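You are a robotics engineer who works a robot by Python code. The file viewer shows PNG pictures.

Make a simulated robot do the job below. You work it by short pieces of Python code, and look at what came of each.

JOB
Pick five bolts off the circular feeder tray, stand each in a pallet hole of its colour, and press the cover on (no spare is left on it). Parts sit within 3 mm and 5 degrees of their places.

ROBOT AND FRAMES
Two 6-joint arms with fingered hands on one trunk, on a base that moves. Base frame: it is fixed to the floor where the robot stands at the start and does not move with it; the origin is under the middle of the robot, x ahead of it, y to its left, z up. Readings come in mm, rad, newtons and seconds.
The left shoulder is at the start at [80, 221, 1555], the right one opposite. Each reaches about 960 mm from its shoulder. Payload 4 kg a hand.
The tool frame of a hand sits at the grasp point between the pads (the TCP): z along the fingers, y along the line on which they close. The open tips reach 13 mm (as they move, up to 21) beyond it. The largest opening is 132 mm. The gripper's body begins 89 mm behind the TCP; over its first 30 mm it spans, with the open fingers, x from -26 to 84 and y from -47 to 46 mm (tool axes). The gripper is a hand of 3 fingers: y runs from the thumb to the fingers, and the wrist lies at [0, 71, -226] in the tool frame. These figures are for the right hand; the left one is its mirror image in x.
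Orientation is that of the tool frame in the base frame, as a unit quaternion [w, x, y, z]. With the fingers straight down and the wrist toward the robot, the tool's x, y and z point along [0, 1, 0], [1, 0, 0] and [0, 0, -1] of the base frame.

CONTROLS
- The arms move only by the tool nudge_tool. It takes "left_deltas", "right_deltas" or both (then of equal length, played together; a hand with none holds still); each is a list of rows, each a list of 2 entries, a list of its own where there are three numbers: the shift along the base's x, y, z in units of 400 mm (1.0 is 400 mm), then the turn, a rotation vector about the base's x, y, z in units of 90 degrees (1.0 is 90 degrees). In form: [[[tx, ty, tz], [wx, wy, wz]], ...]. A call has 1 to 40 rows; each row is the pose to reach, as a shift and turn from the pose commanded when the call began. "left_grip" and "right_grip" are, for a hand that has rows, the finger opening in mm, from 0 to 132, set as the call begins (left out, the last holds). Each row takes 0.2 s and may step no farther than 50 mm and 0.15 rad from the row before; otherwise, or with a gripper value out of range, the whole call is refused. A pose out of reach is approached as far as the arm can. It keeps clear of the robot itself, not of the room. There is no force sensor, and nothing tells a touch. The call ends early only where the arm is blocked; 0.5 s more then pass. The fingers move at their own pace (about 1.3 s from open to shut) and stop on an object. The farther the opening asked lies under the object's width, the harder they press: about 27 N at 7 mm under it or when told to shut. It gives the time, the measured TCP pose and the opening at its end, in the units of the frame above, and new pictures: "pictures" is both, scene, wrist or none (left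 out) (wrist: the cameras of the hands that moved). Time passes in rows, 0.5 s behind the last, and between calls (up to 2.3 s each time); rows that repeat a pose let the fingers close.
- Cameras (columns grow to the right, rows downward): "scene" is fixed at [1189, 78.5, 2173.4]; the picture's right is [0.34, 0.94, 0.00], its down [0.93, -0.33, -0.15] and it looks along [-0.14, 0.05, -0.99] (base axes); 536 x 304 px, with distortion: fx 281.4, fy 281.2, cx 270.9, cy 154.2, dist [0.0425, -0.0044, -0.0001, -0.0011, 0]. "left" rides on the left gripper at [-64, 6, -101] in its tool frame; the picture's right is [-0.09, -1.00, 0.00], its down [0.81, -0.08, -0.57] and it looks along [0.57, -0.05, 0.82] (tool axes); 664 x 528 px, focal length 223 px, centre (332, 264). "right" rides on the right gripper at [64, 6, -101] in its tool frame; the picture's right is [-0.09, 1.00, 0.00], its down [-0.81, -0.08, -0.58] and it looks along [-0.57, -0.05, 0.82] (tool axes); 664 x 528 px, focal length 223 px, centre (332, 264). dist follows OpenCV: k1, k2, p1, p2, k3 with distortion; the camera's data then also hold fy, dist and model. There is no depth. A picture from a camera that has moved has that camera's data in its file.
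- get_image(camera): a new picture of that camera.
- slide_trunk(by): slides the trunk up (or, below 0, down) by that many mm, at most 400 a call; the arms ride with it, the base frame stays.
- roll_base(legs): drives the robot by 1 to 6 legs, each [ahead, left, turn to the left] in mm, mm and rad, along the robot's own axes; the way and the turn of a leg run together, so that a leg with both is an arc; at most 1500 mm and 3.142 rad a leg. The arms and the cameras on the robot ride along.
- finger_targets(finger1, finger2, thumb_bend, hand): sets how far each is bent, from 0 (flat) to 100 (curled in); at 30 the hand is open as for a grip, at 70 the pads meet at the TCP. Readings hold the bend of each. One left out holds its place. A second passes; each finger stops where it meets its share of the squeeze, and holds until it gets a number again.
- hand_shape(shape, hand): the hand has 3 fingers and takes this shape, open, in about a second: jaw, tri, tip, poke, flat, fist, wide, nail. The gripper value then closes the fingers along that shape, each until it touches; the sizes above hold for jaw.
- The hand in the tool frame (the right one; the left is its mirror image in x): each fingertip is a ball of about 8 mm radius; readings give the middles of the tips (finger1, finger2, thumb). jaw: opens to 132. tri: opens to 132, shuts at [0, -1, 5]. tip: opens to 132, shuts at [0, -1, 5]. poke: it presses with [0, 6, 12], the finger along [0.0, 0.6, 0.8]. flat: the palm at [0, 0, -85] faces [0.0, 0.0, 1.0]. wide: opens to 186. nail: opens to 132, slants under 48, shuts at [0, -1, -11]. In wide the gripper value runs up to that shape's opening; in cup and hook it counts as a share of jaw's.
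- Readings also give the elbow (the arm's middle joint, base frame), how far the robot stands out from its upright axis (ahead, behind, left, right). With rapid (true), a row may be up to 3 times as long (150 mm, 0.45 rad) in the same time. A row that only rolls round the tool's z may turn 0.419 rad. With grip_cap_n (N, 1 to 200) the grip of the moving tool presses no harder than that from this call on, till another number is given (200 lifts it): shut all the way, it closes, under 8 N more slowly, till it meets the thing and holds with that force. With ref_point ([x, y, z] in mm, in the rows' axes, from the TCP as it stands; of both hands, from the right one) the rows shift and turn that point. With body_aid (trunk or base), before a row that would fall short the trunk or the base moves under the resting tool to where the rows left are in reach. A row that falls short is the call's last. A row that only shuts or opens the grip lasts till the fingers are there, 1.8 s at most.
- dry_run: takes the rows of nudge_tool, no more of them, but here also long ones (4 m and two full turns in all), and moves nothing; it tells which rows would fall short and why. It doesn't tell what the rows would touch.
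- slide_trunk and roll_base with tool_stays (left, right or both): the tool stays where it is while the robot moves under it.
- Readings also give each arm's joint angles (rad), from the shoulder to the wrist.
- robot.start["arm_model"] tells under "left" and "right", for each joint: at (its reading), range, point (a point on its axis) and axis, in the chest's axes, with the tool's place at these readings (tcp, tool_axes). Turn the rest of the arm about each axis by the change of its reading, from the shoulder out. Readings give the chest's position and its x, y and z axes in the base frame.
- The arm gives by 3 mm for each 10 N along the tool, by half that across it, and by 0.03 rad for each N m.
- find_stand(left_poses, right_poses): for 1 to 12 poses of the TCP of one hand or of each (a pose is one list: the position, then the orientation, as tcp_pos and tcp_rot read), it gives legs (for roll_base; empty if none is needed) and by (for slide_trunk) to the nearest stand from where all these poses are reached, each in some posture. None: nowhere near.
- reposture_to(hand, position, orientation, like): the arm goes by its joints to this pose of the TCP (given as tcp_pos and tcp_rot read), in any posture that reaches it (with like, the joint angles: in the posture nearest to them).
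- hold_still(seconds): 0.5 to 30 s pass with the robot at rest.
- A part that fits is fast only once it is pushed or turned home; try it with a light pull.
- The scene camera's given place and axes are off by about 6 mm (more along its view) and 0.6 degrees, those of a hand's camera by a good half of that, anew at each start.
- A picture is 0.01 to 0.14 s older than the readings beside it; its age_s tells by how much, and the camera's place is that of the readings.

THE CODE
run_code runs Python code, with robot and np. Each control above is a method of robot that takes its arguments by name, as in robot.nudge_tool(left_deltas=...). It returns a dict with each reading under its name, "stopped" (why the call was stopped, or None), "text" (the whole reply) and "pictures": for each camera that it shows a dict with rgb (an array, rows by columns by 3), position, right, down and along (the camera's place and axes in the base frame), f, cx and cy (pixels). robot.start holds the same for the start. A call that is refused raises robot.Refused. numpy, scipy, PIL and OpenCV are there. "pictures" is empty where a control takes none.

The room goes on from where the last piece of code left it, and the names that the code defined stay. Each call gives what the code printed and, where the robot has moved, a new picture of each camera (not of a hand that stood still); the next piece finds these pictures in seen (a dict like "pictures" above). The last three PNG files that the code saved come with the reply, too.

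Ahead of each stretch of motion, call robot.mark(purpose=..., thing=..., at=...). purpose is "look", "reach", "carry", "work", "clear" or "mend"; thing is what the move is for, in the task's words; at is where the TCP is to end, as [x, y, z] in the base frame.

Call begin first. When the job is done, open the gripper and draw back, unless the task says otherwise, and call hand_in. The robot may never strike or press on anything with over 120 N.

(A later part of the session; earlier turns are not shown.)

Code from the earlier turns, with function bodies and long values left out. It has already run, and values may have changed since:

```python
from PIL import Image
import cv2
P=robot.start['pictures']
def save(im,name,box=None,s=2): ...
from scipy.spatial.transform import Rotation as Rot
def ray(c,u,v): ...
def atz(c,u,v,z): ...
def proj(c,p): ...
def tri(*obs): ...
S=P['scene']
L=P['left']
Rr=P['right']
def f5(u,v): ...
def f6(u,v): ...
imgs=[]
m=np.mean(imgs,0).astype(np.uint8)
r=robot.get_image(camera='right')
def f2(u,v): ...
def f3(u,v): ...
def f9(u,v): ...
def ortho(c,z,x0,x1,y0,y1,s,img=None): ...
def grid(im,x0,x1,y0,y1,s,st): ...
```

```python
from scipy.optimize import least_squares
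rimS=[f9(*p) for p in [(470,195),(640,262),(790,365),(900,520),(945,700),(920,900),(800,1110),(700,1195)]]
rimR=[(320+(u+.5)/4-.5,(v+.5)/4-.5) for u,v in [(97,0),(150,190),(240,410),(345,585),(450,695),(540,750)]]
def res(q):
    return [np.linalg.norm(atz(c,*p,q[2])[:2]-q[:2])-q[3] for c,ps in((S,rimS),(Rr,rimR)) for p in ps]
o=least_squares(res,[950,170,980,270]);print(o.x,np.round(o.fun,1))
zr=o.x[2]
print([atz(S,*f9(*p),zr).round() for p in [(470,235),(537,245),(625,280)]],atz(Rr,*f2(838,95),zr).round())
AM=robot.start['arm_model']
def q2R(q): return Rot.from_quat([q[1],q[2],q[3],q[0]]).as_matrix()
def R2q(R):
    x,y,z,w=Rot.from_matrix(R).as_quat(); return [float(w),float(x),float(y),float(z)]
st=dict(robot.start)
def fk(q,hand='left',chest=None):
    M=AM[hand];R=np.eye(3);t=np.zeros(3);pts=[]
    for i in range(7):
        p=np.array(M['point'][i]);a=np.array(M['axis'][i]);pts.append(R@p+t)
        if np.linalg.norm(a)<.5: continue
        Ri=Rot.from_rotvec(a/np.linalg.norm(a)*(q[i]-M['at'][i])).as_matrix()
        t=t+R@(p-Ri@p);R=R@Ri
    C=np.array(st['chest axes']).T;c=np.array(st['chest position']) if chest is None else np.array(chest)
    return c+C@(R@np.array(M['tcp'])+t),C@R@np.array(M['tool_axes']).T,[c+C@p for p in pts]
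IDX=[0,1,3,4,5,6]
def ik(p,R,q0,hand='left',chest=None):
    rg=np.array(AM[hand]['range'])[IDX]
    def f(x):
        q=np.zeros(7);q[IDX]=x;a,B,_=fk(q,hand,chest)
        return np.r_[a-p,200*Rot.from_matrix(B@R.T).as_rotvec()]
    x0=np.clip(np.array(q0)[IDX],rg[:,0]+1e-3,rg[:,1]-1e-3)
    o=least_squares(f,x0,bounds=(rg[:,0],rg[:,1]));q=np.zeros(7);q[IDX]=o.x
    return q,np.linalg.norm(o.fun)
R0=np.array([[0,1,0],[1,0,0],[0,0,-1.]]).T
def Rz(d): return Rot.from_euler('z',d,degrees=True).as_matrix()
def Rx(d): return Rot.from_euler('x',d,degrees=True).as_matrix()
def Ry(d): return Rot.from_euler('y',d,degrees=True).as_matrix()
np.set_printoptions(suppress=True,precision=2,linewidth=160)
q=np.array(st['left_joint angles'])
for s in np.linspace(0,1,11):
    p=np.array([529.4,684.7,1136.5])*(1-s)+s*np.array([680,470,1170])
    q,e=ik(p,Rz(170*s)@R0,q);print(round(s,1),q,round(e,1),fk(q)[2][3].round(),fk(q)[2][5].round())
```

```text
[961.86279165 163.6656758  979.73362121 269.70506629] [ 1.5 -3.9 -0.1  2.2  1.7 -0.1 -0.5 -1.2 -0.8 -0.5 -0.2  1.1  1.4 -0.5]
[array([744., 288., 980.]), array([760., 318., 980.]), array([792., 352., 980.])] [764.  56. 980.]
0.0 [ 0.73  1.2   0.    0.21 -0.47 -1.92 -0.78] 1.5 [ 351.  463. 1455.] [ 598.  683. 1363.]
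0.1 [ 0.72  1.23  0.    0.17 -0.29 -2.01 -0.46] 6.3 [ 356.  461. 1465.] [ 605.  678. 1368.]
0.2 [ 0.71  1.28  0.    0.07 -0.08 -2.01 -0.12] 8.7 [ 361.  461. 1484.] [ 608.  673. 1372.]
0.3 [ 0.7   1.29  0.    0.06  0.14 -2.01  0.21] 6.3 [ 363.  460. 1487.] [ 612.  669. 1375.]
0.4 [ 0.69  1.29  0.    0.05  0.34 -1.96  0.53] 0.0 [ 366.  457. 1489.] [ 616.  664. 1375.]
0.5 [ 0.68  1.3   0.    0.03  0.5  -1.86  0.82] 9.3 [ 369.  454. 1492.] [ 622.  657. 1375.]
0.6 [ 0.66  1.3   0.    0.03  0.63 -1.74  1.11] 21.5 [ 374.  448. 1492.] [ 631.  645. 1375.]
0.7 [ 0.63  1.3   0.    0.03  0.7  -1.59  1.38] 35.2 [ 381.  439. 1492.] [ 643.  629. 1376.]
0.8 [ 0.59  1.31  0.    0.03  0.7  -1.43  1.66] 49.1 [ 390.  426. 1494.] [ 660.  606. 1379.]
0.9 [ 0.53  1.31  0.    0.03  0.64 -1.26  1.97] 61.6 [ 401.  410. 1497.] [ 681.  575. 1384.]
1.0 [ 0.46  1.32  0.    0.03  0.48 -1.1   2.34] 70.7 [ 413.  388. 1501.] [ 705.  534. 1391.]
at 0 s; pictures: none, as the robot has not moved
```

```python
print('bin',tri((Rr,*f2(585,797)),(S,*f3(440,252))),tri((Rr,*f2(777,782)),(S,*f3(463,303))))
print('base corner z300',atz(Rr,*f2(445,370),300).round(),atz(Rr,*f2(425,245),300).round(), atz(Rr,*f2(270,375),300).round())
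print('fence',[atz(L,*f2(*p),700).round() for p in [(598,545),(400,528)]],tri((L,*f2(517,523)),(S,*f6(1103,245))))
def ik(p,R,q0,hand='left',chest=None):
    rg=np.array(AM[hand]['range'])[IDX].copy(); rg[2,0]=0.22
    def f(x):
        q=np.zeros(7);q[IDX]=x;a,B,_=fk(q,hand,chest)
        return np.r_[a-p,200*Rot.from_matrix(B@R.T).as_rotvec()]
    x0=np.clip(np.array(q0)[IDX],rg[:,0]+1e-3,rg[:,1]-1e-3); x0[2]=max(x0[2],.4)
    o=least_squares(f,x0,bounds=(rg[:,0],rg[:,1]));q=np.zeros(7);q[IDX]=o.x
    return q,np.linalg.norm(o.fun)
from scipy.interpolate import PchipInterpolator
from scipy.spatial.transform import Slerp
cmd={h:(np.array(st[h+'_tcp_pos'],float),q2R(st[h+'_tcp_rot'])) for h in('left','right')}
def path(start,wps,v=40,w=.125,n=None,ease=True):
    ps=[np.array(start[0],float)]+[np.array(a,float) for a,_ in wps];Rs=[start[1]]+[b for _,b in wps]
    seg=[max(np.linalg.norm(ps[i+1]-ps[i])/v,Rot.from_matrix(Rs[i+1]@Rs[i].T).magnitude()/w,1e-3) for i in range(len(wps))]
    t=np.r_[0,np.cumsum(seg)]
    fp=PchipInterpolator(t,np.array(ps)) if len(wps)>1 else (lambda s:ps[0]+np.outer(s/t[-1],ps[1]-ps[0]))
    fr=Slerp(t,Rot.from_matrix(np.array(Rs)))
    N=n or max(1,int(np.ceil(t[-1]+(2 if ease and t[-1]>2 else 0))))
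    wt=np.ones(N)
    if ease and N>4: wt[0]=.4;wt[1]=.8;wt[-1]=.35;wt[-2]=.7
    s=np.minimum(np.cumsum(wt)/wt.sum()*t[-1],t[-1])
    return list(zip(fp(s),fr(s).as_matrix()))
def rows(h,pl):
    p0,Rr0=cmd[h]
    return [[((p-p0)/400).tolist(),(Rot.from_matrix(R@Rr0.T).as_rotvec()/(np.pi/2)).tolist()] for p,R in pl]
def chk(h,pl,chest=None,q=None,every=3):
    q=np.array(st[h+'_joint angles']) if q is None else q
    for i,(p,R) in enumerate(pl):
        q,e=ik(p,R,q,h,chest);pts=fk(q,h,chest)[2]
        if every and (i%every==0 or i==len(pl)-1 or e>3): print(i,p.round(),q[IDX],round(e,1),'elb',pts[3].round(),'wr',pts[5].round())
    return q
pl=path(cmd['left'],[([560,600,1150],Rz(80)@R0),([650,490,1170],Rz(155)@R0)],w=.135)
pr=path(cmd['right'],[([635,-90,1137],R0),([540,-150,1130],Rz(-15)@R0),([380,-260,1080],Rz(-55)@R0),([200,-380,1000],Rz(-110)@R0)],n=len(pl))
chk('left',pl);chk('right',pr)
print(robot.dry_run(left_deltas=rows('left',pl),right_deltas=rows('right',pr))['text'])
```

```text
bin (array([ 620.5, -229. , 1126.2]), [2.3, 2.3]) (array([ 711.9, -211.6, 1137.7]), [13.0, 13.0])
base corner z300 [ 209. -198.  300.] [256.  16. 300.] [-158. -174.  300.]
fence [array([ 599., 1033.,  700.]), array([ 889., 1028.,  700.])] (array([ 725. , 1025.2,  677.4]), [5.0, 5.0])
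0 [ 529.  682. 1137.] [ 0.73  1.2   0.22 -0.45 -1.95 -0.73] 2.5 elb [ 350.  463. 1454.] wr [ 598.  684. 1363.]
1 [ 530.  677. 1138.] [ 0.73  1.2   0.22 -0.4  -1.99 -0.64] 3.0 elb [ 350.  463. 1454.] wr [ 597.  685. 1364.]
2 [ 531.  670. 1139.] [ 0.74  1.2   0.22 -0.32 -2.01 -0.51] 8.0 elb [ 349.  465. 1453.] wr [ 594.  688. 1363.]
3 [ 533.  663. 1140.] [ 0.74  1.19  0.22 -0.24 -2.01 -0.39] 17.8 elb [ 347.  465. 1452.] wr [ 592.  689. 1360.]
4 [ 535.  656. 1141.] [ 0.74  1.19  0.22 -0.15 -2.01 -0.25] 25.6 elb [ 346.  466. 1451.] wr [ 590.  690. 1358.]
5 [ 538.  648. 1142.] [ 0.74  1.19  0.22 -0.06 -2.01 -0.1 ] 31.0 elb [ 346.  466. 1450.] wr [ 590.  690. 1356.]
6 [ 541.  641. 1143.] [ 0.74  1.18  0.22  0.04 -2.01  0.06] 33.7 elb [ 346.  465. 1449.] wr [ 590.  689. 1355.]
7 [ 545.  632. 1145.] [ 0.74  1.18  0.22  0.13 -2.01  0.21] 33.8 elb [ 347.  465. 1450.] wr [ 591.  688. 1356.]
8 [ 549.  624. 1146.] [ 0.74  1.19  0.22  0.22 -2.01  0.37] 31.5 elb [ 347.  465. 1450.] wr [ 592.  688. 1357.]
9 [ 553.  616. 1147.] [ 0.74  1.19  0.22  0.31 -2.01  0.51] 27.6 elb [ 348.  464. 1452.] wr [ 594.  687. 1359.]
10 [ 557.  607. 1149.] [ 0.74  1.19  0.22  0.39 -2.01  0.65] 23.6 elb [ 349.  464. 1453.] wr [ 595.  687. 1362.]
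11 [ 561.  598. 1150.] [ 0.74  1.2   0.22  0.47 -2.01  0.78] 22.6 elb [ 349.  464. 1454.] wr [ 595.  687. 1365.]
12 [ 566.  589. 1152.] [ 0.73  1.18  0.26  0.54 -2.01  0.92] 26.7 elb [ 348.  462. 1447.] wr [ 597.  686. 1366.]
13 [ 572.  579. 1154.] [ 0.72  1.05  0.53  0.63 -2.01  1.14] 29.7 elb [ 338.  448. 1402.] wr [ 596.  673. 1365.]
14 [ 579.  569. 1155.] [ 0.71  0.83  0.98  0.71 -2.01  1.39] 18.7 elb [ 309.  417. 1329.] wr [ 568.  640. 1372.]
15 [ 587.  559. 1157.] [ 0.7   0.78  1.09  0.74 -2.01  1.52] 1.9 elb [ 303.  408. 1317.] wr [ 562.  625. 1382.]
18 [ 616.  526. 1163.] [ 0.63  0.71  1.24  0.71 -1.79  1.91] 0.0 elb [ 301.  382. 1296.] wr [ 568.  578. 1389.]
21 [ 646.  494. 1169.] [ 0.55  0.67  1.33  0.58 -1.59  2.25] 0.0 elb [ 304.  357. 1286.] wr [ 583.  527. 1395.]
22 [ 650.  490. 1170.] [ 0.53  0.67  1.34  0.56 -1.57  2.3 ] 0.0 elb [ 305.  354. 1285.] wr [ 586.  520. 1396.]
0 [ 674.  -52. 1137.] [-0.25  1.18  0.22  0.19 -2.01  0.3 ] 29.2 elb [ 429. -130. 1447.] wr [ 749.  -48. 1350.]
1 [ 656.  -72. 1137.] [-0.23  1.16  0.22  0.17 -2.01  0.29] 46.2 elb [ 429. -138. 1440.] wr [ 749.  -62. 1338.]
2 [ 631.  -93. 1137.] [-0.21  1.14  0.22  0.17 -2.01  0.29] 69.1 elb [ 428. -146. 1432.] wr [ 747.  -78. 1323.]
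3 [ 603. -112. 1136.] [-0.19  1.11  0.22  0.21 -2.01  0.37] 91.5 elb [ 427. -155. 1424.] wr [ 745.  -96. 1306.]
4 [ 573. -130. 1133.] [-0.16  1.08  0.22  0.25 -2.01  0.46] 113.6 elb [ 424. -164. 1414.] wr [ 740. -112. 1287.]
5 [ 545. -147. 1131.] [-0.14  1.06  0.22  0.28 -2.01  0.55] 133.7 elb [ 421. -173. 1404.] wr [ 735. -129. 1268.]
6 [ 519. -164. 1127.] [-0.11  1.03  0.22  0.33 -2.01  0.65] 150.3 elb [ 418. -184. 1394.] wr [ 729. -150. 1250.]
7 [ 494. -181. 1121.] [-0.07  1.    0.22  0.37 -2.01  0.74] 164.2 elb [ 414. -196. 1384.] wr [ 721. -174. 1230.]
8 [ 469. -198. 1114.] [-0.03  0.96  0.22  0.4  -2.01  0.82] 176.1 elb [ 409. -211. 1373.] wr [ 712. -202. 1209.]
9 [ 445. -215. 1105.] [ 0.02  0.93  0.22  0.43 -2.01  0.88] 186.1 elb [ 403. -227. 1362.] wr [ 700. -232. 1187.]
10 [ 422. -231. 1096.] [ 0.07  0.89  0.22  0.45 -2.01  0.92] 194.7 elb [ 395. -244. 1351.] wr [ 685. -266. 1166.]
11 [ 399. -247. 1087.] [ 0.14  0.86  0.22  0.47 -2.01  0.96] 202.1 elb [ 386. -263. 1340.] wr [ 667. -301. 1145.]
12 [ 377. -262. 1079.] [ 0.2   0.83  0.22  0.49 -2.01  0.98] 208.7 elb [ 375. -282. 1330.] wr [ 647. -338. 1126.]
13 [ 356. -276. 1071.] [ 0.28  0.79  0.22  0.5  -2.01  1.  ] 214.2 elb [ 363. -302. 1320.] wr [ 623. -376. 1107.]
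14 [ 335. -291. 1063.] [ 0.36  0.76  0.22  0.51 -2.01  1.  ] 218.7 elb [ 348. -322. 1311.] wr [ 594. -415. 1090.]
15 [ 314. -304. 1054.] [ 0.45  0.73  0.22  0.52 -2.01  0.99] 221.8 elb [ 331. -343. 1302.] wr [ 562. -455. 1073.]
16 [ 294. -318. 1046.] [ 0.55  0.7   0.22  0.52 -2.01  0.98] 223.6 elb [ 311. -363. 1295.] wr [ 524. -495. 1058.]
17 [ 274. -331. 1037.] [ 0.66  0.68  0.22  0.52 -2.01  0.96] 224.0 elb [ 289. -383. 1288.] wr [ 482. -533. 1045.]
18 [ 255. -344. 1028.] [ 0.77  0.66  0.22  0.52 -2.01  0.93] 223.0 elb [ 266. -401. 1282.] wr [ 437. -568. 1034.]
19 [ 236. -356. 1019.] [ 0.89  0.64  0.22  0.52 -2.01  0.9 ] 220.7 elb [ 240. -417. 1277.] wr [ 387. -599. 1024.]
20 [ 218. -368. 1010.] [ 1.01  0.62  0.22  0.51 -2.01  0.86] 217.1 elb [ 213. -431. 1273.] wr [ 336. -625. 1017.]
21 [ 206. -376. 1003.] [ 1.09  0.61  0.22  0.51 -2.01  0.84] 214.0 elb [ 194. -439. 1271.] wr [ 300. -641. 1012.]
22 [ 200. -380. 1000.] [ 1.13  0.61  0.22  0.51 -2.01  0.83] 212.2 elb [ 185. -443. 1270.] wr [ 281. -647. 1010.]
left hand would fall short: row 6, 7, 8, 9, 10, 11, 12, 13, 14, 15, 16, 17, 18, 19, 20, 21, 22, 23 (row 6: joint 3, 5 at its end (1 is at the shoulder); short by 8.0 mm and 0.122 rad; another posture of the arm reaches the last pose; with body_aid the robot looks for a place from which the rows are in reach)
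right hand would fall short: row 1, 2, 3, 4, 5, 6, 7, 8, 9, 10, 11, 12, 13, 14, 15, 16, 17, 18, 19, 20, 21, 22, 23 (row 1: joint 3, 5 at its end (1 is at the shoulder); short by 12.0 mm and 0.0 rad; no clear posture reaches the last pose from here; it does with the base -71.0 mm ahead and -71.0 to the left; it does with the tool turned by [-0.244, -0.105, 0.0] rad about the base axes; with body_aid the robot looks for a place from which the rows are in reach)
left fingertips at the last pose, as now bent (base frame): [[586.0, 528.0, 1168.0], [576.0, 507.0, 1168.0], [716.0, 455.0, 1169.0]]
right fingertips at the last pose, as now bent (base frame): [[182.0, -456.0, 998.0], [159.0, -448.0, 998.0], [221.0, -312.0, 999.0]]
at 0 s; pictures: scene
```

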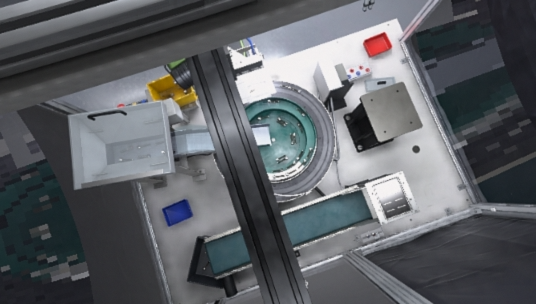

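```python
def jpath(h,qs,n,wts=None):
    qs=np.array(qs,float)
    t=np.r_[0,np.cumsum(wts if wts is not None else np.ones(len(qs)-1))]
    f=PchipInterpolator(t,qs); ss=np.linspace(0,t[-1],400)
    ps=[fk(f(s),h)[:2] for s in ss]
    d=np.r_[0,np.cumsum([max(np.linalg.norm(ps[i+1][0]-ps[i][0])/48,Rot.from_matrix(ps[i+1][1]@ps[i][1].T).magnitude()/.145) for i in range(399)])]
    wt=np.ones(n);wt[0]=.5;wt[-1]=.4;wt[-2]=.8
    print(h,'step load',d[-1]/wt.sum())
    s=np.interp(np.cumsum(wt)/wt.sum()*d[-1],d,ss)
    Q=f(s);return [fk(q,h)[:2] for q in Q],Q
def Q6(*a): q=np.zeros(7);q[IDX]=a;return q
qr=np.array(st['right_joint angles']);ql=np.array(st['left_joint angles'])
pr,QR=jpath('right',[qr,Q6(-.235,1.2,.5,.15,-1.96,.27),Q6(-.19,.9,1.1,.12,-1.95,.27),Q6(-.11,.5,1.7,.1,-1.95,.27),Q6(.12,.1,2.15,.05,-1.95,.27),Q6(.85,-.2,2.1,0,-1.9,.27)],30)
for (p,R),q in zip(pr,QR):
    pts=fk(q,'right')[2]
    print(p.round(),'cam',(p+R@[84,6,-101]).round(),'thumb',(p+R@[0,-46,0]).round(),'wr',pts[5].round(),'elb',pts[3].round())
qlg,e=ik(np.array([650,490,1170.]),Rz(155)@R0,Q6(.53,.67,1.34,.56,-1.57,2.3))
pl,QL=jpath('left',[ql,Q6(.68,.85,.85,.25,-1.9,.7),qlg],30)
for (p,R),q in list(zip(pl,QL))[::3]: print(p.round(),R[:,2])
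print(robot.dry_run(left_deltas=rows('left',pl),right_deltas=rows('right',pr))['text'])
```

```text
right step load 0.7043103839125111
[ 692.  -42. 1151.] cam [ 694.   41. 1253.] thumb [ 646.  -42. 1149.] wr [ 754.  -44. 1379.] elb [ 439. -126. 1491.]
[ 720.  -38. 1170.] cam [ 713.   43. 1273.] thumb [ 674.  -38. 1164.] wr [ 762.  -44. 1402.] elb [ 439. -128. 1488.]
[ 748.  -37. 1189.] cam [ 732.   43. 1292.] thumb [ 703.  -36. 1179.] wr [ 767.  -47. 1424.] elb [ 438. -130. 1479.]
[ 774.  -37. 1209.] cam [ 748.   41. 1311.] thumb [ 730.  -36. 1194.] wr [ 769.  -51. 1445.] elb [ 436. -133. 1467.]
[ 796.  -39. 1230.] cam [ 760.   38. 1331.] thumb [ 754.  -37. 1211.] wr [ 767.  -57. 1464.] elb [ 433. -137. 1453.]
[ 811.  -45. 1245.] cam [ 767.   30. 1343.] thumb [ 771.  -43. 1222.] wr [ 759.  -66. 1475.] elb [ 426. -142. 1430.]
[ 816.  -58. 1247.] cam [ 763.   17. 1341.] thumb [ 779.  -55. 1221.] wr [ 741.  -81. 1471.] elb [ 413. -150. 1394.]
[ 808.  -77. 1245.] cam [ 748.   -1. 1334.] thumb [ 774.  -73. 1215.] wr [ 711. -100. 1460.] elb [ 390. -161. 1351.]
[ 787. -100. 1241.] cam [ 721.  -24. 1325.] thumb [ 756.  -94. 1208.] wr [ 671. -122. 1446.] elb [ 360. -174. 1307.]
[ 762. -122. 1234.] cam [ 693.  -44. 1315.] thumb [ 733. -115. 1200.] wr [ 633. -141. 1432.] elb [ 329. -185. 1276.]
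[ 736. -142. 1227.] cam [ 667.  -63. 1305.] thumb [ 709. -135. 1191.] wr [ 600. -159. 1419.] elb [ 301. -194. 1252.]
[ 711. -165. 1222.] cam [ 642.  -82. 1298.] thumb [ 685. -156. 1185.] wr [ 568. -176. 1410.] elb [ 274. -203. 1233.]
[ 687. -188. 1222.] cam [ 618. -103. 1296.] thumb [ 662. -179. 1185.] wr [ 538. -193. 1405.] elb [ 249. -211. 1219.]
[ 663. -212. 1223.] cam [ 596. -124. 1294.] thumb [ 640. -202. 1185.] wr [ 509. -210. 1402.] elb [ 225. -217. 1208.]
[ 640. -237. 1221.] cam [ 576. -145. 1290.] thumb [ 618. -226. 1182.] wr [ 483. -226. 1398.] elb [ 202. -222. 1199.]
[ 618. -261. 1213.] cam [ 559. -166. 1282.] thumb [ 596. -249. 1174.] wr [ 463. -242. 1390.] elb [ 181. -226. 1193.]
[ 598. -284. 1198.] cam [ 545. -186. 1268.] thumb [ 576. -271. 1160.] wr [ 448. -257. 1379.] elb [ 163. -229. 1188.]
[ 580. -305. 1179.] cam [ 534. -205. 1251.] thumb [ 557. -291. 1141.] wr [ 438. -271. 1365.] elb [ 148. -230. 1185.]
[ 562. -327. 1161.] cam [ 524. -225. 1235.] thumb [ 538. -313. 1125.] wr [ 428. -287. 1352.] elb [ 134. -231. 1183.]
[ 543. -351. 1146.] cam [ 513. -247. 1221.] thumb [ 520. -335. 1110.] wr [ 418. -304. 1341.] elb [ 122. -231. 1181.]
[ 524. -375. 1132.] cam [ 502. -269. 1208.] thumb [ 500. -357. 1097.] wr [ 407. -321. 1330.] elb [ 111. -230. 1180.]
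[ 503. -398. 1119.] cam [ 490. -292. 1196.] thumb [ 480. -379. 1085.] wr [ 395. -339. 1321.] elb [ 101. -229. 1179.]
[ 481. -421. 1107.] cam [ 476. -315. 1184.] thumb [ 458. -400. 1073.] wr [ 381. -356. 1311.] elb [  91. -226. 1179.]
[ 458. -442. 1095.] cam [ 462. -337. 1174.] thumb [ 436. -420. 1062.] wr [ 367. -372. 1302.] elb [  83. -222. 1179.]
[ 433. -463. 1084.] cam [ 446. -358. 1163.] thumb [ 412. -438. 1051.] wr [ 352. -388. 1293.] elb [  76. -218. 1179.]
[ 407. -481. 1073.] cam [ 429. -379. 1152.] thumb [ 387. -455. 1041.] wr [ 336. -404. 1284.] elb [  69. -213. 1179.]
[ 380. -498. 1062.] cam [ 411. -398. 1142.] thumb [ 361. -470. 1031.] wr [ 318. -418. 1275.] elb [  64. -207. 1179.]
[ 352. -513. 1051.] cam [ 391. -416. 1131.] thumb [ 334. -483. 1020.] wr [ 300. -431. 1266.] elb [  59. -201. 1180.]
[ 328. -522. 1042.] cam [ 374. -430. 1123.] thumb [ 312. -491. 1012.] wr [ 285. -441. 1259.] elb [  56. -196. 1180.]
[ 316. -527. 1037.] cam [ 366. -436. 1118.] thumb [ 301. -495. 1007.] wr [ 277. -445. 1255.] elb [  55. -193. 1181.]
left step load 0.681067799278434
[ 530.  681. 1137.] [ 0.03  0.01 -1.  ]
[ 558.  675. 1119.] [ 0.15  0.09 -0.98]
[ 581.  669. 1109.] [ 0.22  0.18 -0.96]
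[ 597.  662. 1105.] [ 0.23  0.27 -0.94]
[ 605.  653. 1106.] [ 0.19  0.33 -0.92]
[ 606.  641. 1110.] [ 0.12  0.36 -0.92]
[ 609.  620. 1117.] [ 0.04  0.35 -0.93]
[ 616.  590. 1127.] [-0.01  0.29 -0.96]
[ 627.  552. 1141.] [-0.04  0.19 -0.98]
[ 643.  508. 1160.] [-0.02  0.06 -1.  ]
left hand would fall short: row 1, 2, 3, 4, 5, 6 (row 1: joint 5 at its end (1 is at the shoulder); short by 3.0 mm and 0.035 rad; another posture of the arm reaches the last pose; with body_aid the robot looks for a place from which the rows are in reach)
right hand would fall short: row 1, 2, 4, 5, 6, 7, 8, 9, 10, 11, 12, 13, 14, 15, 16, 17, 18, 19, 20, 21, 22, 23, 24, 25, 26, 27, 28, 29, 30 (row 1: joint 3, 5 at its end (1 is at the shoulder); short by 8.0 mm and 0.035 rad; another posture of the arm reaches the last pose; with body_aid the robot looks for a place from which the rows are in reach)
left fingertips at the last pose, as now bent (base frame): [[586.0, 528.0, 1168.0], [576.0, 507.0, 1168.0], [716.0, 455.0, 1169.0]]
right fingertips at the last pose, as now bent (base frame): [[349.0, -578.0, 1083.0], [327.0, -589.0, 1083.0], [288.0, -480.0, 988.0]]
at 0 s; pictures: scene
```

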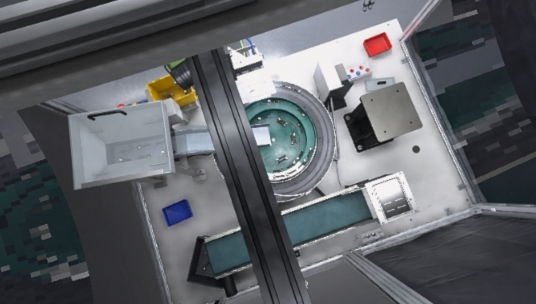

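```python
def rel(h,pl,fade=False):
    p0,Rr0,_=fk(np.array(st[h+'_joint angles']),h);dp=cmd[h][0]-p0;dR=Rot.from_matrix(Rr0.T@cmd[h][1]).as_rotvec()
    out=[]
    for i,(p,R) in enumerate(pl):
        k=1-(i+1)/len(pl) if fade else 1
        out.append((p+k*dp,R@Rot.from_rotvec(k*dR).as_matrix()))
    return out
print('bin near',tri((Rr,*f2(755,572)),(S,*f3(592,305))),tri((Rr,*f2(467,608)),(S,*f3(570,250))))
pl,QL=jpath('left',[ql,Q6(.70,1.0,.62,-.15,-1.85,-.2),Q6(.65,.85,.93,.3,-1.75,1.0),qlg],24)
pl=rel('left',pl,True)
qr2=qr.copy();qr2[1]+=.07;qr2[5]+=.02
pr=rel('right',[fk(qr+(qr2-qr)*s,'right')[:2] for s in np.minimum(1,np.arange(1,25)/8)])
print(pr[-1][0],[p.round() for p,_ in pl[::4]])
print(robot.dry_run(left_deltas=rows('left',pl),right_deltas=rows('right',pr))['text'])
```

```text
bin near (array([ 724.8,  -81.3, 1102.7]), [16.8, 16.8]) (array([ 650.6,  -64.7, 1142.5]), [25.0, 25.0])
left step load 0.906378442241313
[ 713.97  -33.61 1180.93] [array([ 542.,  686., 1133.]), array([ 612.,  697., 1127.]), array([ 640.,  692., 1134.]), array([ 642.,  668., 1138.]), array([ 639.,  621., 1144.]), array([ 644.,  543., 1157.])]
every row is in reach
left fingertips at the last pose, as now bent (base frame): [[586.0, 528.0, 1168.0], [576.0, 507.0, 1168.0], [716.0, 455.0, 1169.0]]
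right fingertips at the last pose, as now bent (base frame): [[784.0, -24.0, 1185.0], [784.0, -48.0, 1184.0], [635.0, -36.0, 1173.0]]
at 0 s; pictures: scene
```

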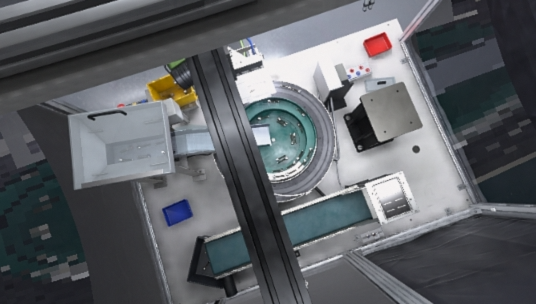

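```python
qr2[0]+=.018
pr=rel('right',[fk(qr+(qr2-qr)*s,'right')[:2] for s in np.minimum(1,np.arange(1,25)/8)])
LOG=[]
def upd(r):
    global st
    for k,v in r.items():
        if k not in('pictures','text'): st[k]=v
def brief(r,hs=('left',)):
    print('t',r.get('time_s'),'stopped',r['stopped'],'chest',r.get('chest position'),r.get('robot x, y, heading'))
    for h in hs:
        p=np.array(r[h+'_tcp_pos']);R=q2R(r[h+'_tcp_rot'])
        print(h,p,'err',(p-cmd[h][0]).round(1),'rot err deg',np.degrees(Rot.from_matrix(R@cmd[h][1].T).as_rotvec()).round(2),'w',r[h+'_grip_width'],'q',r[h+'_joint angles'],'tips',r[h+'_fingertips'])
def go(pl=None,pr=None,pictures='wrist',**kw):
    a={}
    if pl: a['left_deltas']=rows('left',pl)
    if pr: a['right_deltas']=rows('right',pr)
    if pictures: a['pictures']=pictures
    r=robot.nudge_tool(**a,**kw);upd(r)
    if pl: cmd['left']=pl[-1]
    if pr: cmd['right']=pr[-1]
    brief(r,[h for h,x in(('left',pl),('right',pr)) if x])
    if r['stopped']: print(r['text'])
    LOG.append(r);return r
robot.mark(purpose='reach',thing='bolts on the feeder tray',at=[650,490,1170])
r=go(pl,pr,pictures='both');print(r['text'])
L1=r['pictures']['left'];R1=r['pictures']['right']
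save(L1['rgb'],'l.png',s=2)
```

```text
t 6.1 stopped None chest [6.1, 0.8, 1555.7] [-0.3, 2.3, -0.004]
left [ 647.8  487.4 1173.3] err [-2.2 -2.6  3.3] rot err deg [-0.12  0.19 -0.16] w 131.6 q [0.534, 0.653, 0.0, 1.389, 0.56, -1.597, 2.313] tips [[-12.5, 73.2, 5.2], [11.9, 74.2, 5.0], [-0.5, -74.2, 3.5]]
right [ 717.7  -45.6 1181.6] err [ 0.5 -0.6  0.7] rot err deg [0.07 0.12 0.18] w 131.9 q [-0.239, 1.349, 0.0, 0.054, 0.182, -1.991, 0.272] tips [[11.8, 74.0, 4.8], [-11.4, 73.6, 5.0], [0.3, -75.5, 3.5]]
time_s: 6.1
left_tcp_pos: [647.8, 487.4, 1173.3]
left_tcp_rot: [-0.002, -0.536, 0.844, 0.0]
left_grip_width: 131.6
left_shape: jaw
left_bend: [30.0, 30.0, 30.0]
left_fingertips: [[-12.5, 73.2, 5.2], [11.9, 74.2, 5.0], [-0.5, -74.2, 3.5]]
left_joint angles: [0.534, 0.653, 0.0, 1.389, 0.56, -1.597, 2.313]
left_elbow: [301.7, 354.4, 1283.9]
right_tcp_pos: [717.7, -45.6, 1181.6]
right_tcp_rot: [0.021, 0.713, 0.7, 0.036]
right_grip_width: 131.9
right_shape: jaw
right_bend: [30.0, 30.0, 30.0]
right_fingertips: [[11.8, 74.0, 4.8], [-11.4, 73.6, 5.0], [0.3, -75.5, 3.5]]
right_joint angles: [-0.239, 1.349, 0.0, 0.054, 0.182, -1.991, 0.272]
right_elbow: [445.8, -132.3, 1509.2]
left joints allow a turn about the tool's z of: [0.873, -0.698]
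right joints allow a turn about the tool's z of: [0.0, 0.0]
trunk travel left (down, up): [-808.0, 32.0]
robot x, y, heading: [-0.3, 2.3, -0.004]
stands out: [832.0, 290.0, 579.0, 305.0]
chest position: [6.1, 0.8, 1555.7]
chest axes: [[1.0, 0.0, -0.0039], [0.0, 1.0, -0.0013], [0.0039, 0.0013, 1.0]]
at 6 s; pictures: scene, right, left, l.png
```

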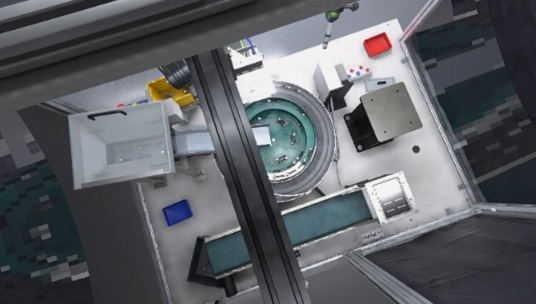

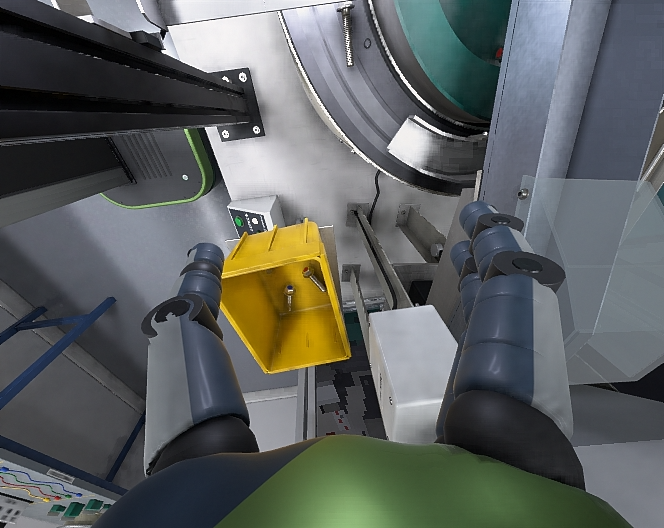

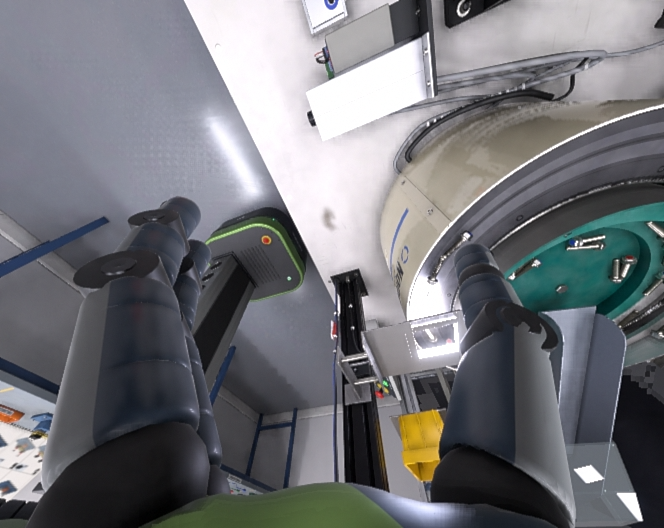

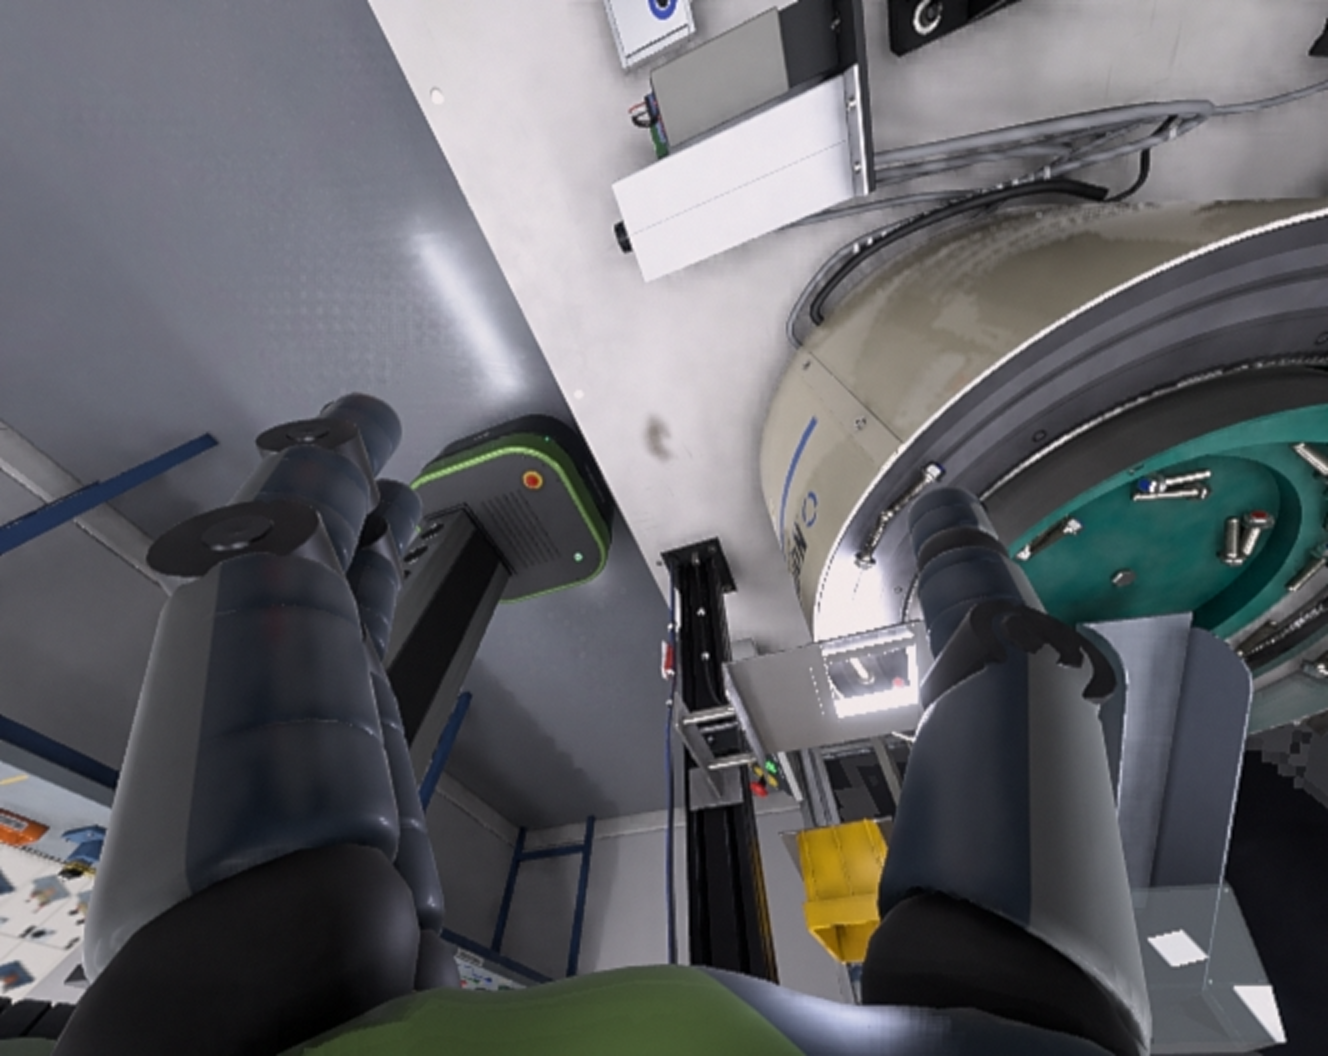

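```python
save(L1['rgb'],'l.png',(390,200,500,380),s=7)
save(L1['rgb'],'l2.png',(490,180,664,360),s=7)
save(R1['rgb'],'r.png',(120,0,420,150),s=5)
```

```text
at 6 s; pictures: l.png, l2.png, r.png
```

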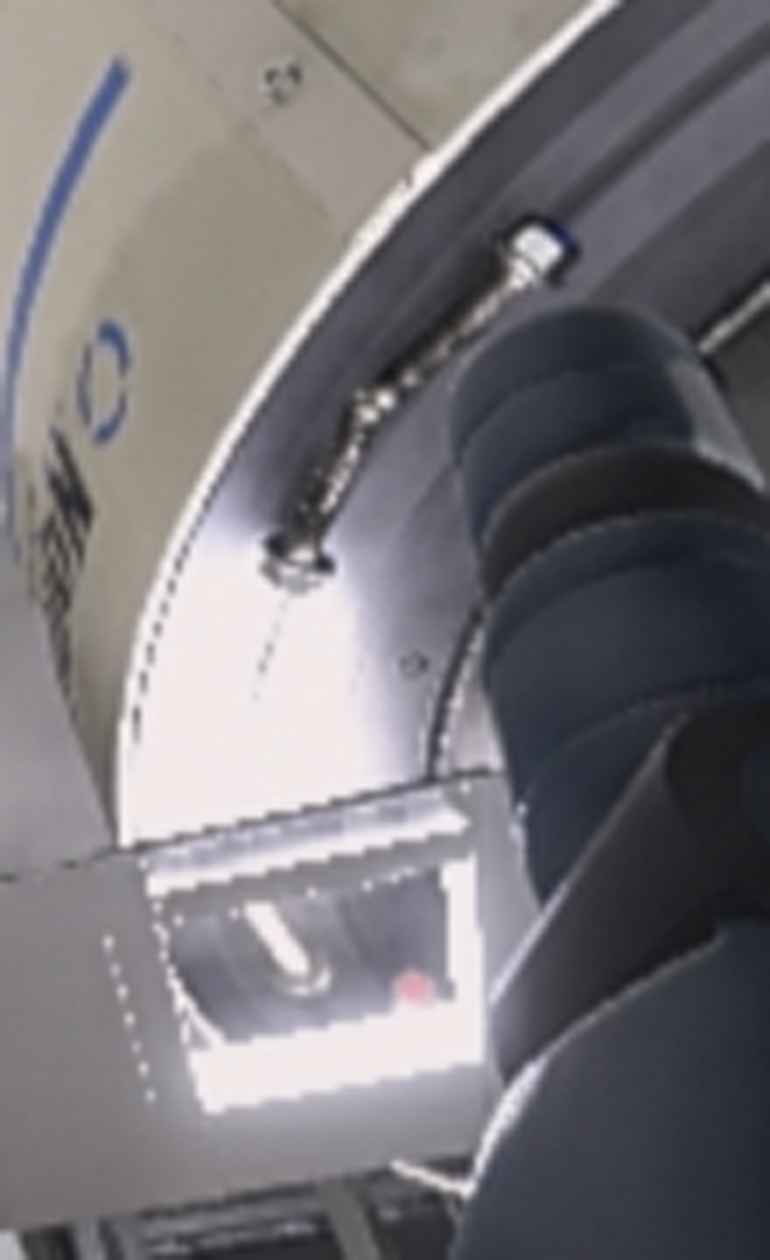

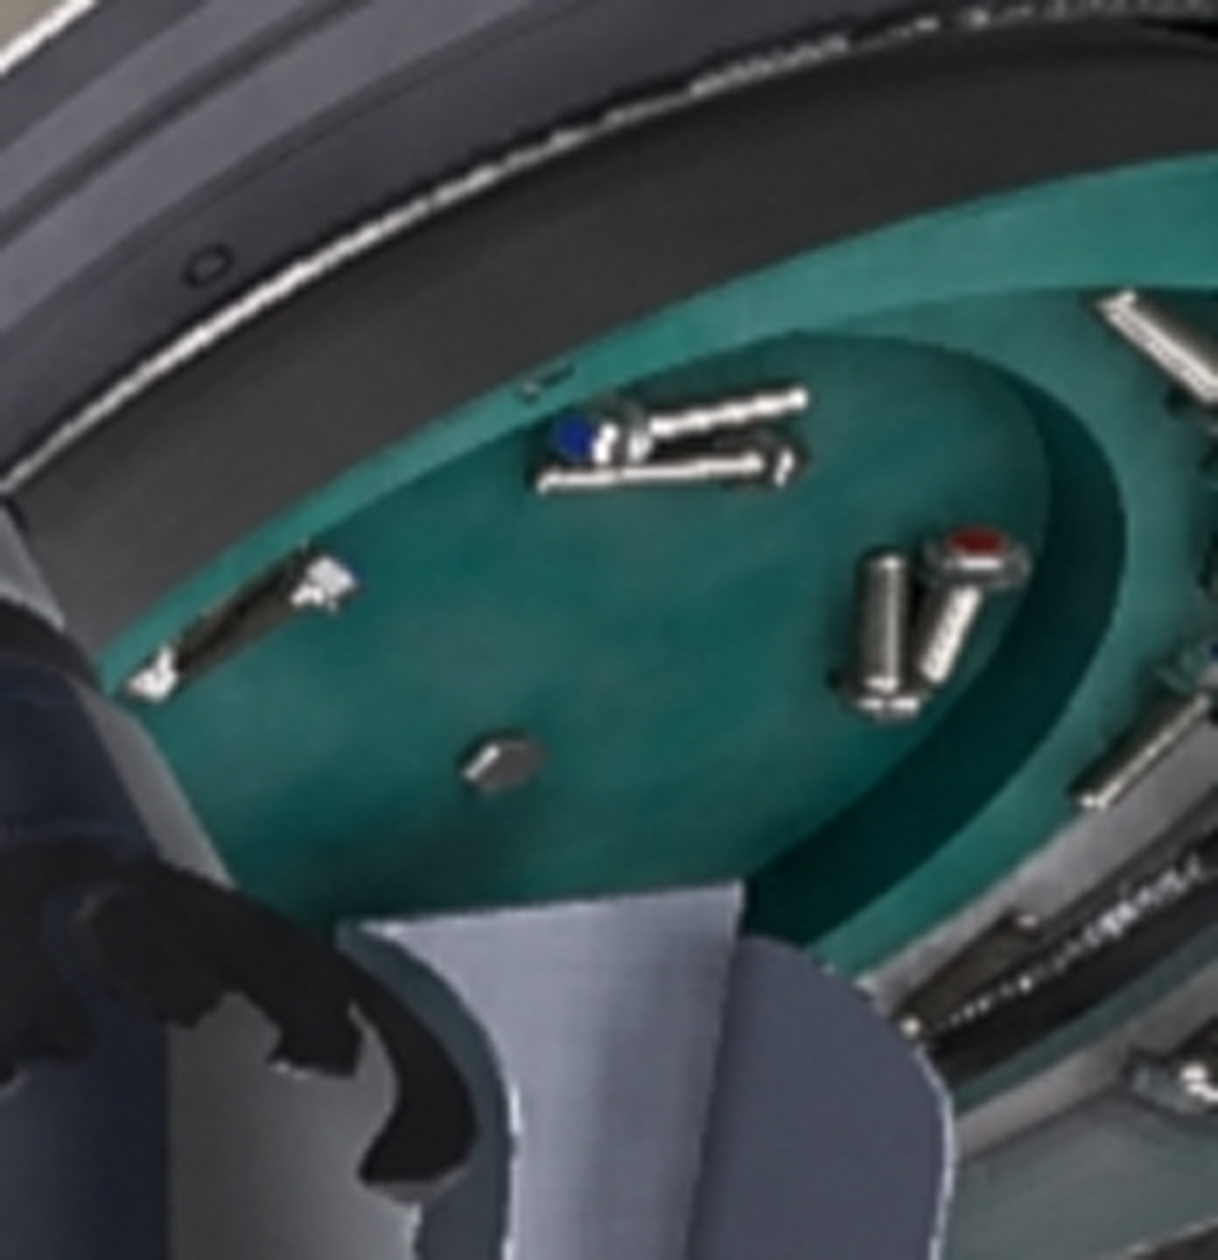

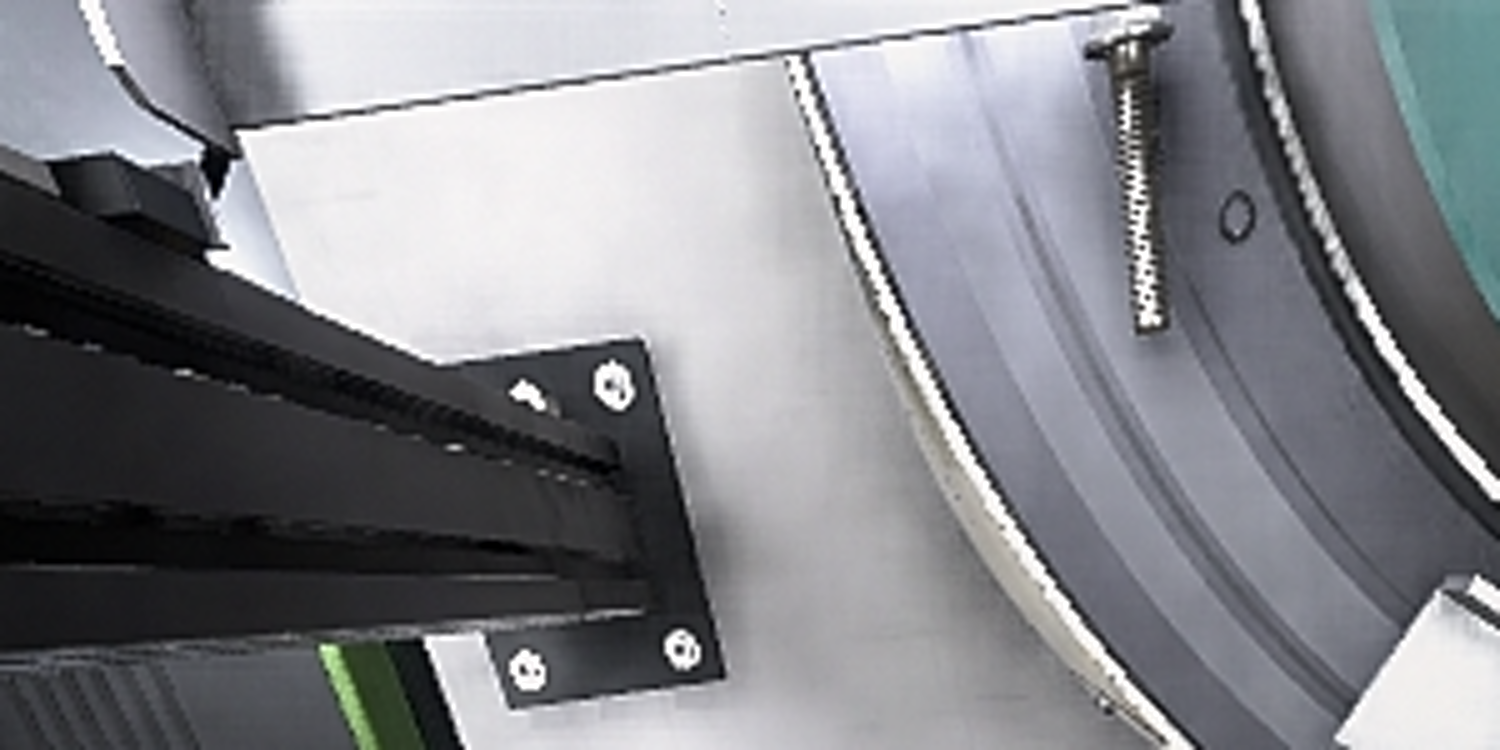

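```python
def fz(x0,y0,s): return lambda u,v:(x0+(u+.5)/s-.5,y0+(v+.5)/s-.5)
a=fz(390,200,7);b=fz(490,180,7);c=fz(120,0,5)
print('D',[atz(R1,*c(*p),983).round(1) for p in [(1151,332),(1130,45),(1130,10),(1087,42),(1173,30),(1115,130),(1155,130)]])
print('D tip',tri((R1,*c(1151,328)),(Rr,*f2(838,94)),(L1,*a(310,985))))
print('A head',tri((L1,*a(538,245)),(S,*f9(622,280))),'mid',tri((L1,*a(372,405)),(S,*f9(537,245))),'B head',tri((L1,*a(297,562)),(S,*f9(470,235))))
print('centre',tri((L1,*b(503,762)),(S,*f9(390,718))))
print('pair2 blue head',tri((L1,*b(605,440)),(S,*f9(573,668))),'pair3 red head',tri((L1,*b(975,555)),(S,*f9(510,882))))
print('chute',tri((L1,*b(742,882)),(S,*f9(372,765))),tri((L1,*b(340,925)),(S,*f9(355,578))))
print('plate',tri((L1,*f2(722,664)),(R1,*c(238,130))), [atz(S,*f9(*p),1060).round() for p in [(415,290),(380,180)]])
print('blue hole',tri((L1,*f2(662,3)),(L,*f5(465,424))),'table hole',tri((L1,*f2(436,95)),(L,*f5(1000,533))))
print('ctrl',tri((L1,*f2(651,68)),(L,*f2(451,186))),tri((L1,*f2(778,8)),(L,*f2(320,174))),tri((L1,*f2(612,184)),(L,*f2(510,95))))
print('pedbolt',tri((L1,*f2(928,14)),(L,*f2(200,17))))
print('postbase',tri((L1,*f2(719,539)),(R1,*c(642,338))), 'base',tri((L1,*f2(578,556)),(L1,*f2(578,556.1))) if 0 else '')
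save(L1['rgb'],'l.png',(280,0,380,60),s=12)
save(L['rgb'],'l2.png',(190,110,290,240),s=10)
```

```text
D [array([763.9,  55.4, 983. ]), array([762.7,  96. , 983. ]), array([763. , 100.4, 983. ]), array([754.7,  97.1, 983. ]), array([770.8,  97.2, 983. ]), array([758.9,  85.2, 983. ]), array([766.6,  84.5, 983. ])]
D tip (array([758.3,  58.3, 963. ]), [8.6, 10.6, 19.1])
A head (array([796.2, 347. , 995.8]), [0.2, 0.2]) mid (array([763.9, 315. , 991.6]), [0.4, 0.4]) B head (array([746.3, 283.2, 996.9]), [4.5, 4.5])
centre (array([958.9, 168.4, 979.9]), [1.2, 1.2])
pair2 blue head (array([964.7, 260.7, 974.3]), [0.9, 0.9]) pair3 red head (array([1052.8,  196.2,  974. ]), [0.7, 0.7])
chute (array([ 984.7,  151.1, 1014.7]), [0.0, 0.0]) (array([ 897.2,  172.3, 1017.8]), [1.7, 1.7])
plate (array([582. , 113.3, 935.9]), [2.6, 2.6]) [array([ 790.,  241., 1060.]), array([ 735.,  244., 1060.])]
blue hole (array([713. , 680.1, 722. ]), [2.8, 2.8]) table hole (array([490.2, 707. , 682.5]), [4.1, 4.1])
ctrl (array([683.6, 619.1, 863.7]), [5.7, 5.7]) (array([768. , 618.9, 862.8]), [3.5, 3.5]) (array([636.4, 572.2, 876. ]), [5.5, 5.5])
pedbolt (array([828.5, 567.6, 873.4]), [28.3, 28.3])
postbase (array([605.5, 111.2, 692.1]), [1.1, 1.1]) base
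at 6 s; pictures: l.png, l2.png
```

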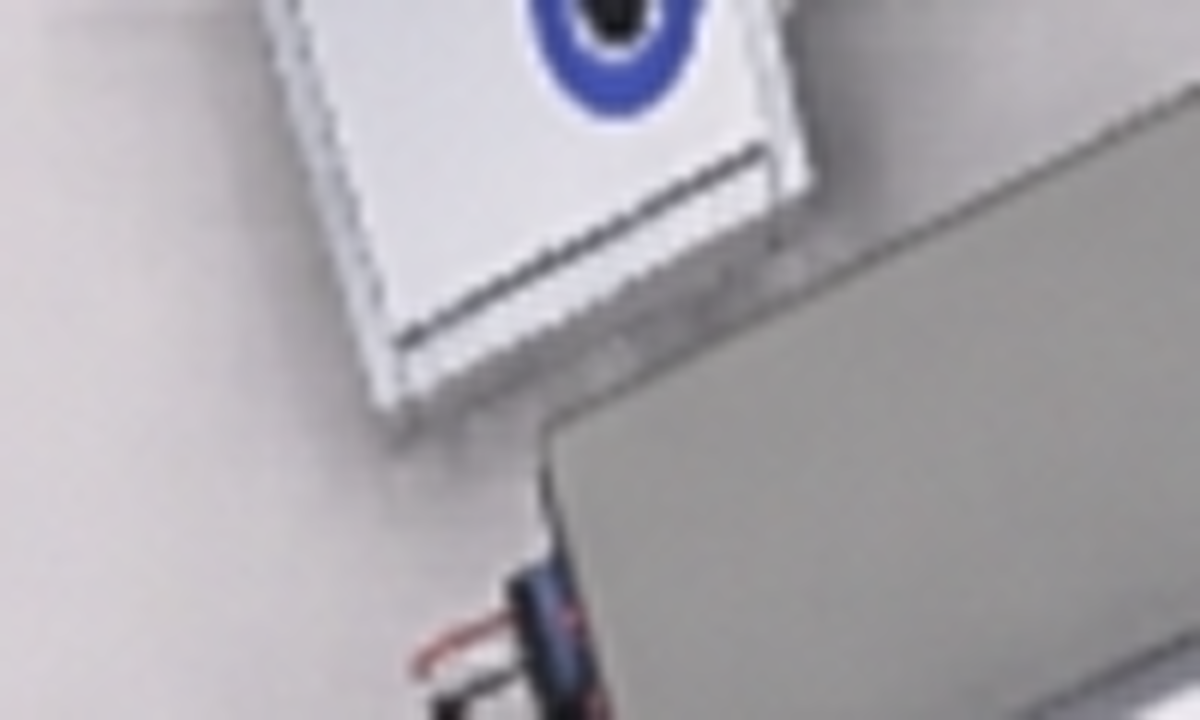

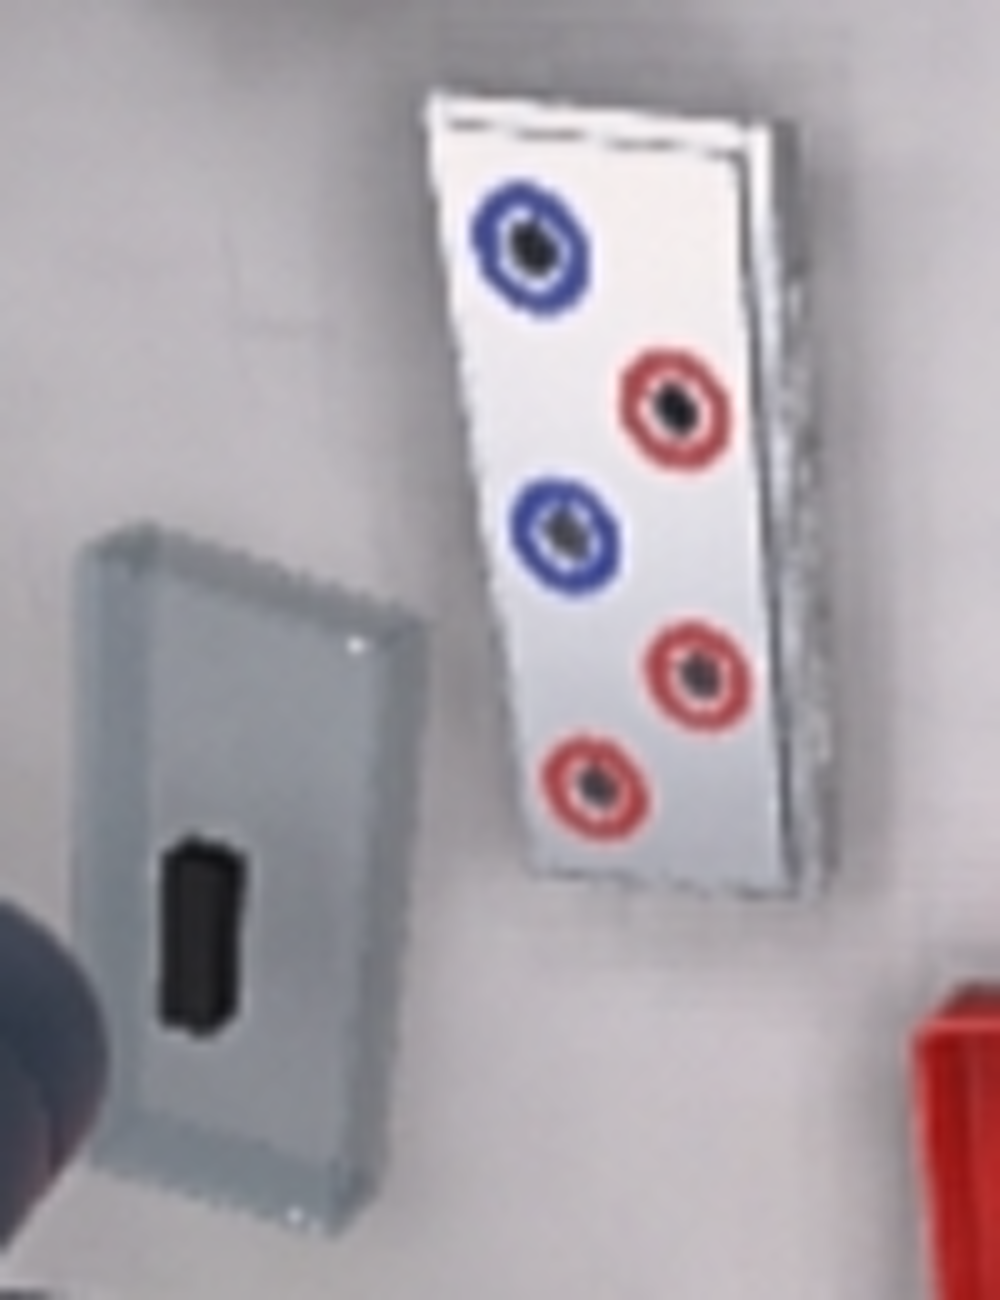

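```python
B=(680,1220,0,460)
Image.fromarray(grid(ortho(S,978,*B,2.2,m),*B,2.2,50)).save('o.png')
Image.fromarray(grid(ortho(L1,978,*B,2.2),*B,2.2,50)).save('o2.png')
# base outline from L1 at several heights
for z in (150,250,350):
    print(z,[atz(L1,*f2(*p),z).round() for p in [(540,432),(607,545),(590,585),(440,455)]],[atz(R1,*p,z).round() for p in [(212,190),(200,205),(198,130),(110,203)]])
print('basebtn',tri((L1,*f2(578,556)),(R1,185,177)),tri((L1,*f2(578,556)),(Rr,208,166.5)))
print('black thing',[atz(L,*f2(*p),z).round() for p in [(722,300),(708,418)] for z in (0,300,600)])
print('bin',tri((R1,271,373),(Rr,*f2(585,797))),tri((R1,351,358),(Rr,*f2(777,782))),tri((R1,321,252),(Rr,*f2(755,572))),tri((R1,220,275),(Rr,*f2(467,608))))
```

```text
150 [array([190., 211., 150.]), array([ 203., -199.,  150.]), array([  78., -336.,  150.]), array([-105.,  245.,  150.])] [array([ 195., -221.,  150.]), array([ 109., -284.,  150.]), array([237.,  24., 150.]), array([-298., -218.,  150.])]
250 [array([232., 241., 250.]), array([ 244., -133.,  250.]), array([ 131., -257.,  250.]), array([-36., 272., 250.])] [array([ 241., -200.,  250.]), array([ 163., -257.,  250.]), array([279.,  23., 250.]), array([-208., -197.,  250.])]
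350 [array([275., 271., 350.]), array([286., -66., 350.]), array([ 183., -179.,  350.]), array([ 33., 299., 350.])] [array([ 287., -179.,  350.]), array([ 216., -231.,  350.]), array([321.,  22., 350.]), array([-119., -177.,  350.])]
basebtn (array([ 155.4, -133.1,  260.1]), [3.0, 3.0]) (array([ 157.1, -130.7,  263.8]), [2.7, 2.7])
black thing [array([376., 774.,   0.]), array([415., 736., 300.]), array([454., 698., 600.]), array([ 366., 1080.,    0.]), array([407., 969., 300.]), array([449., 857., 600.])]
bin (array([ 615. , -263.8, 1108.7]), [1.9, 1.9]) (array([ 726.8, -241.8, 1115.8]), [0.6, 0.6]) (array([ 710.2,  -77.1, 1124.5]), [0.4, 0.4]) (array([ 617.2,  -83.2, 1127.1]), [6.3, 6.3])
at 6 s; pictures: o.png, o2.png
```

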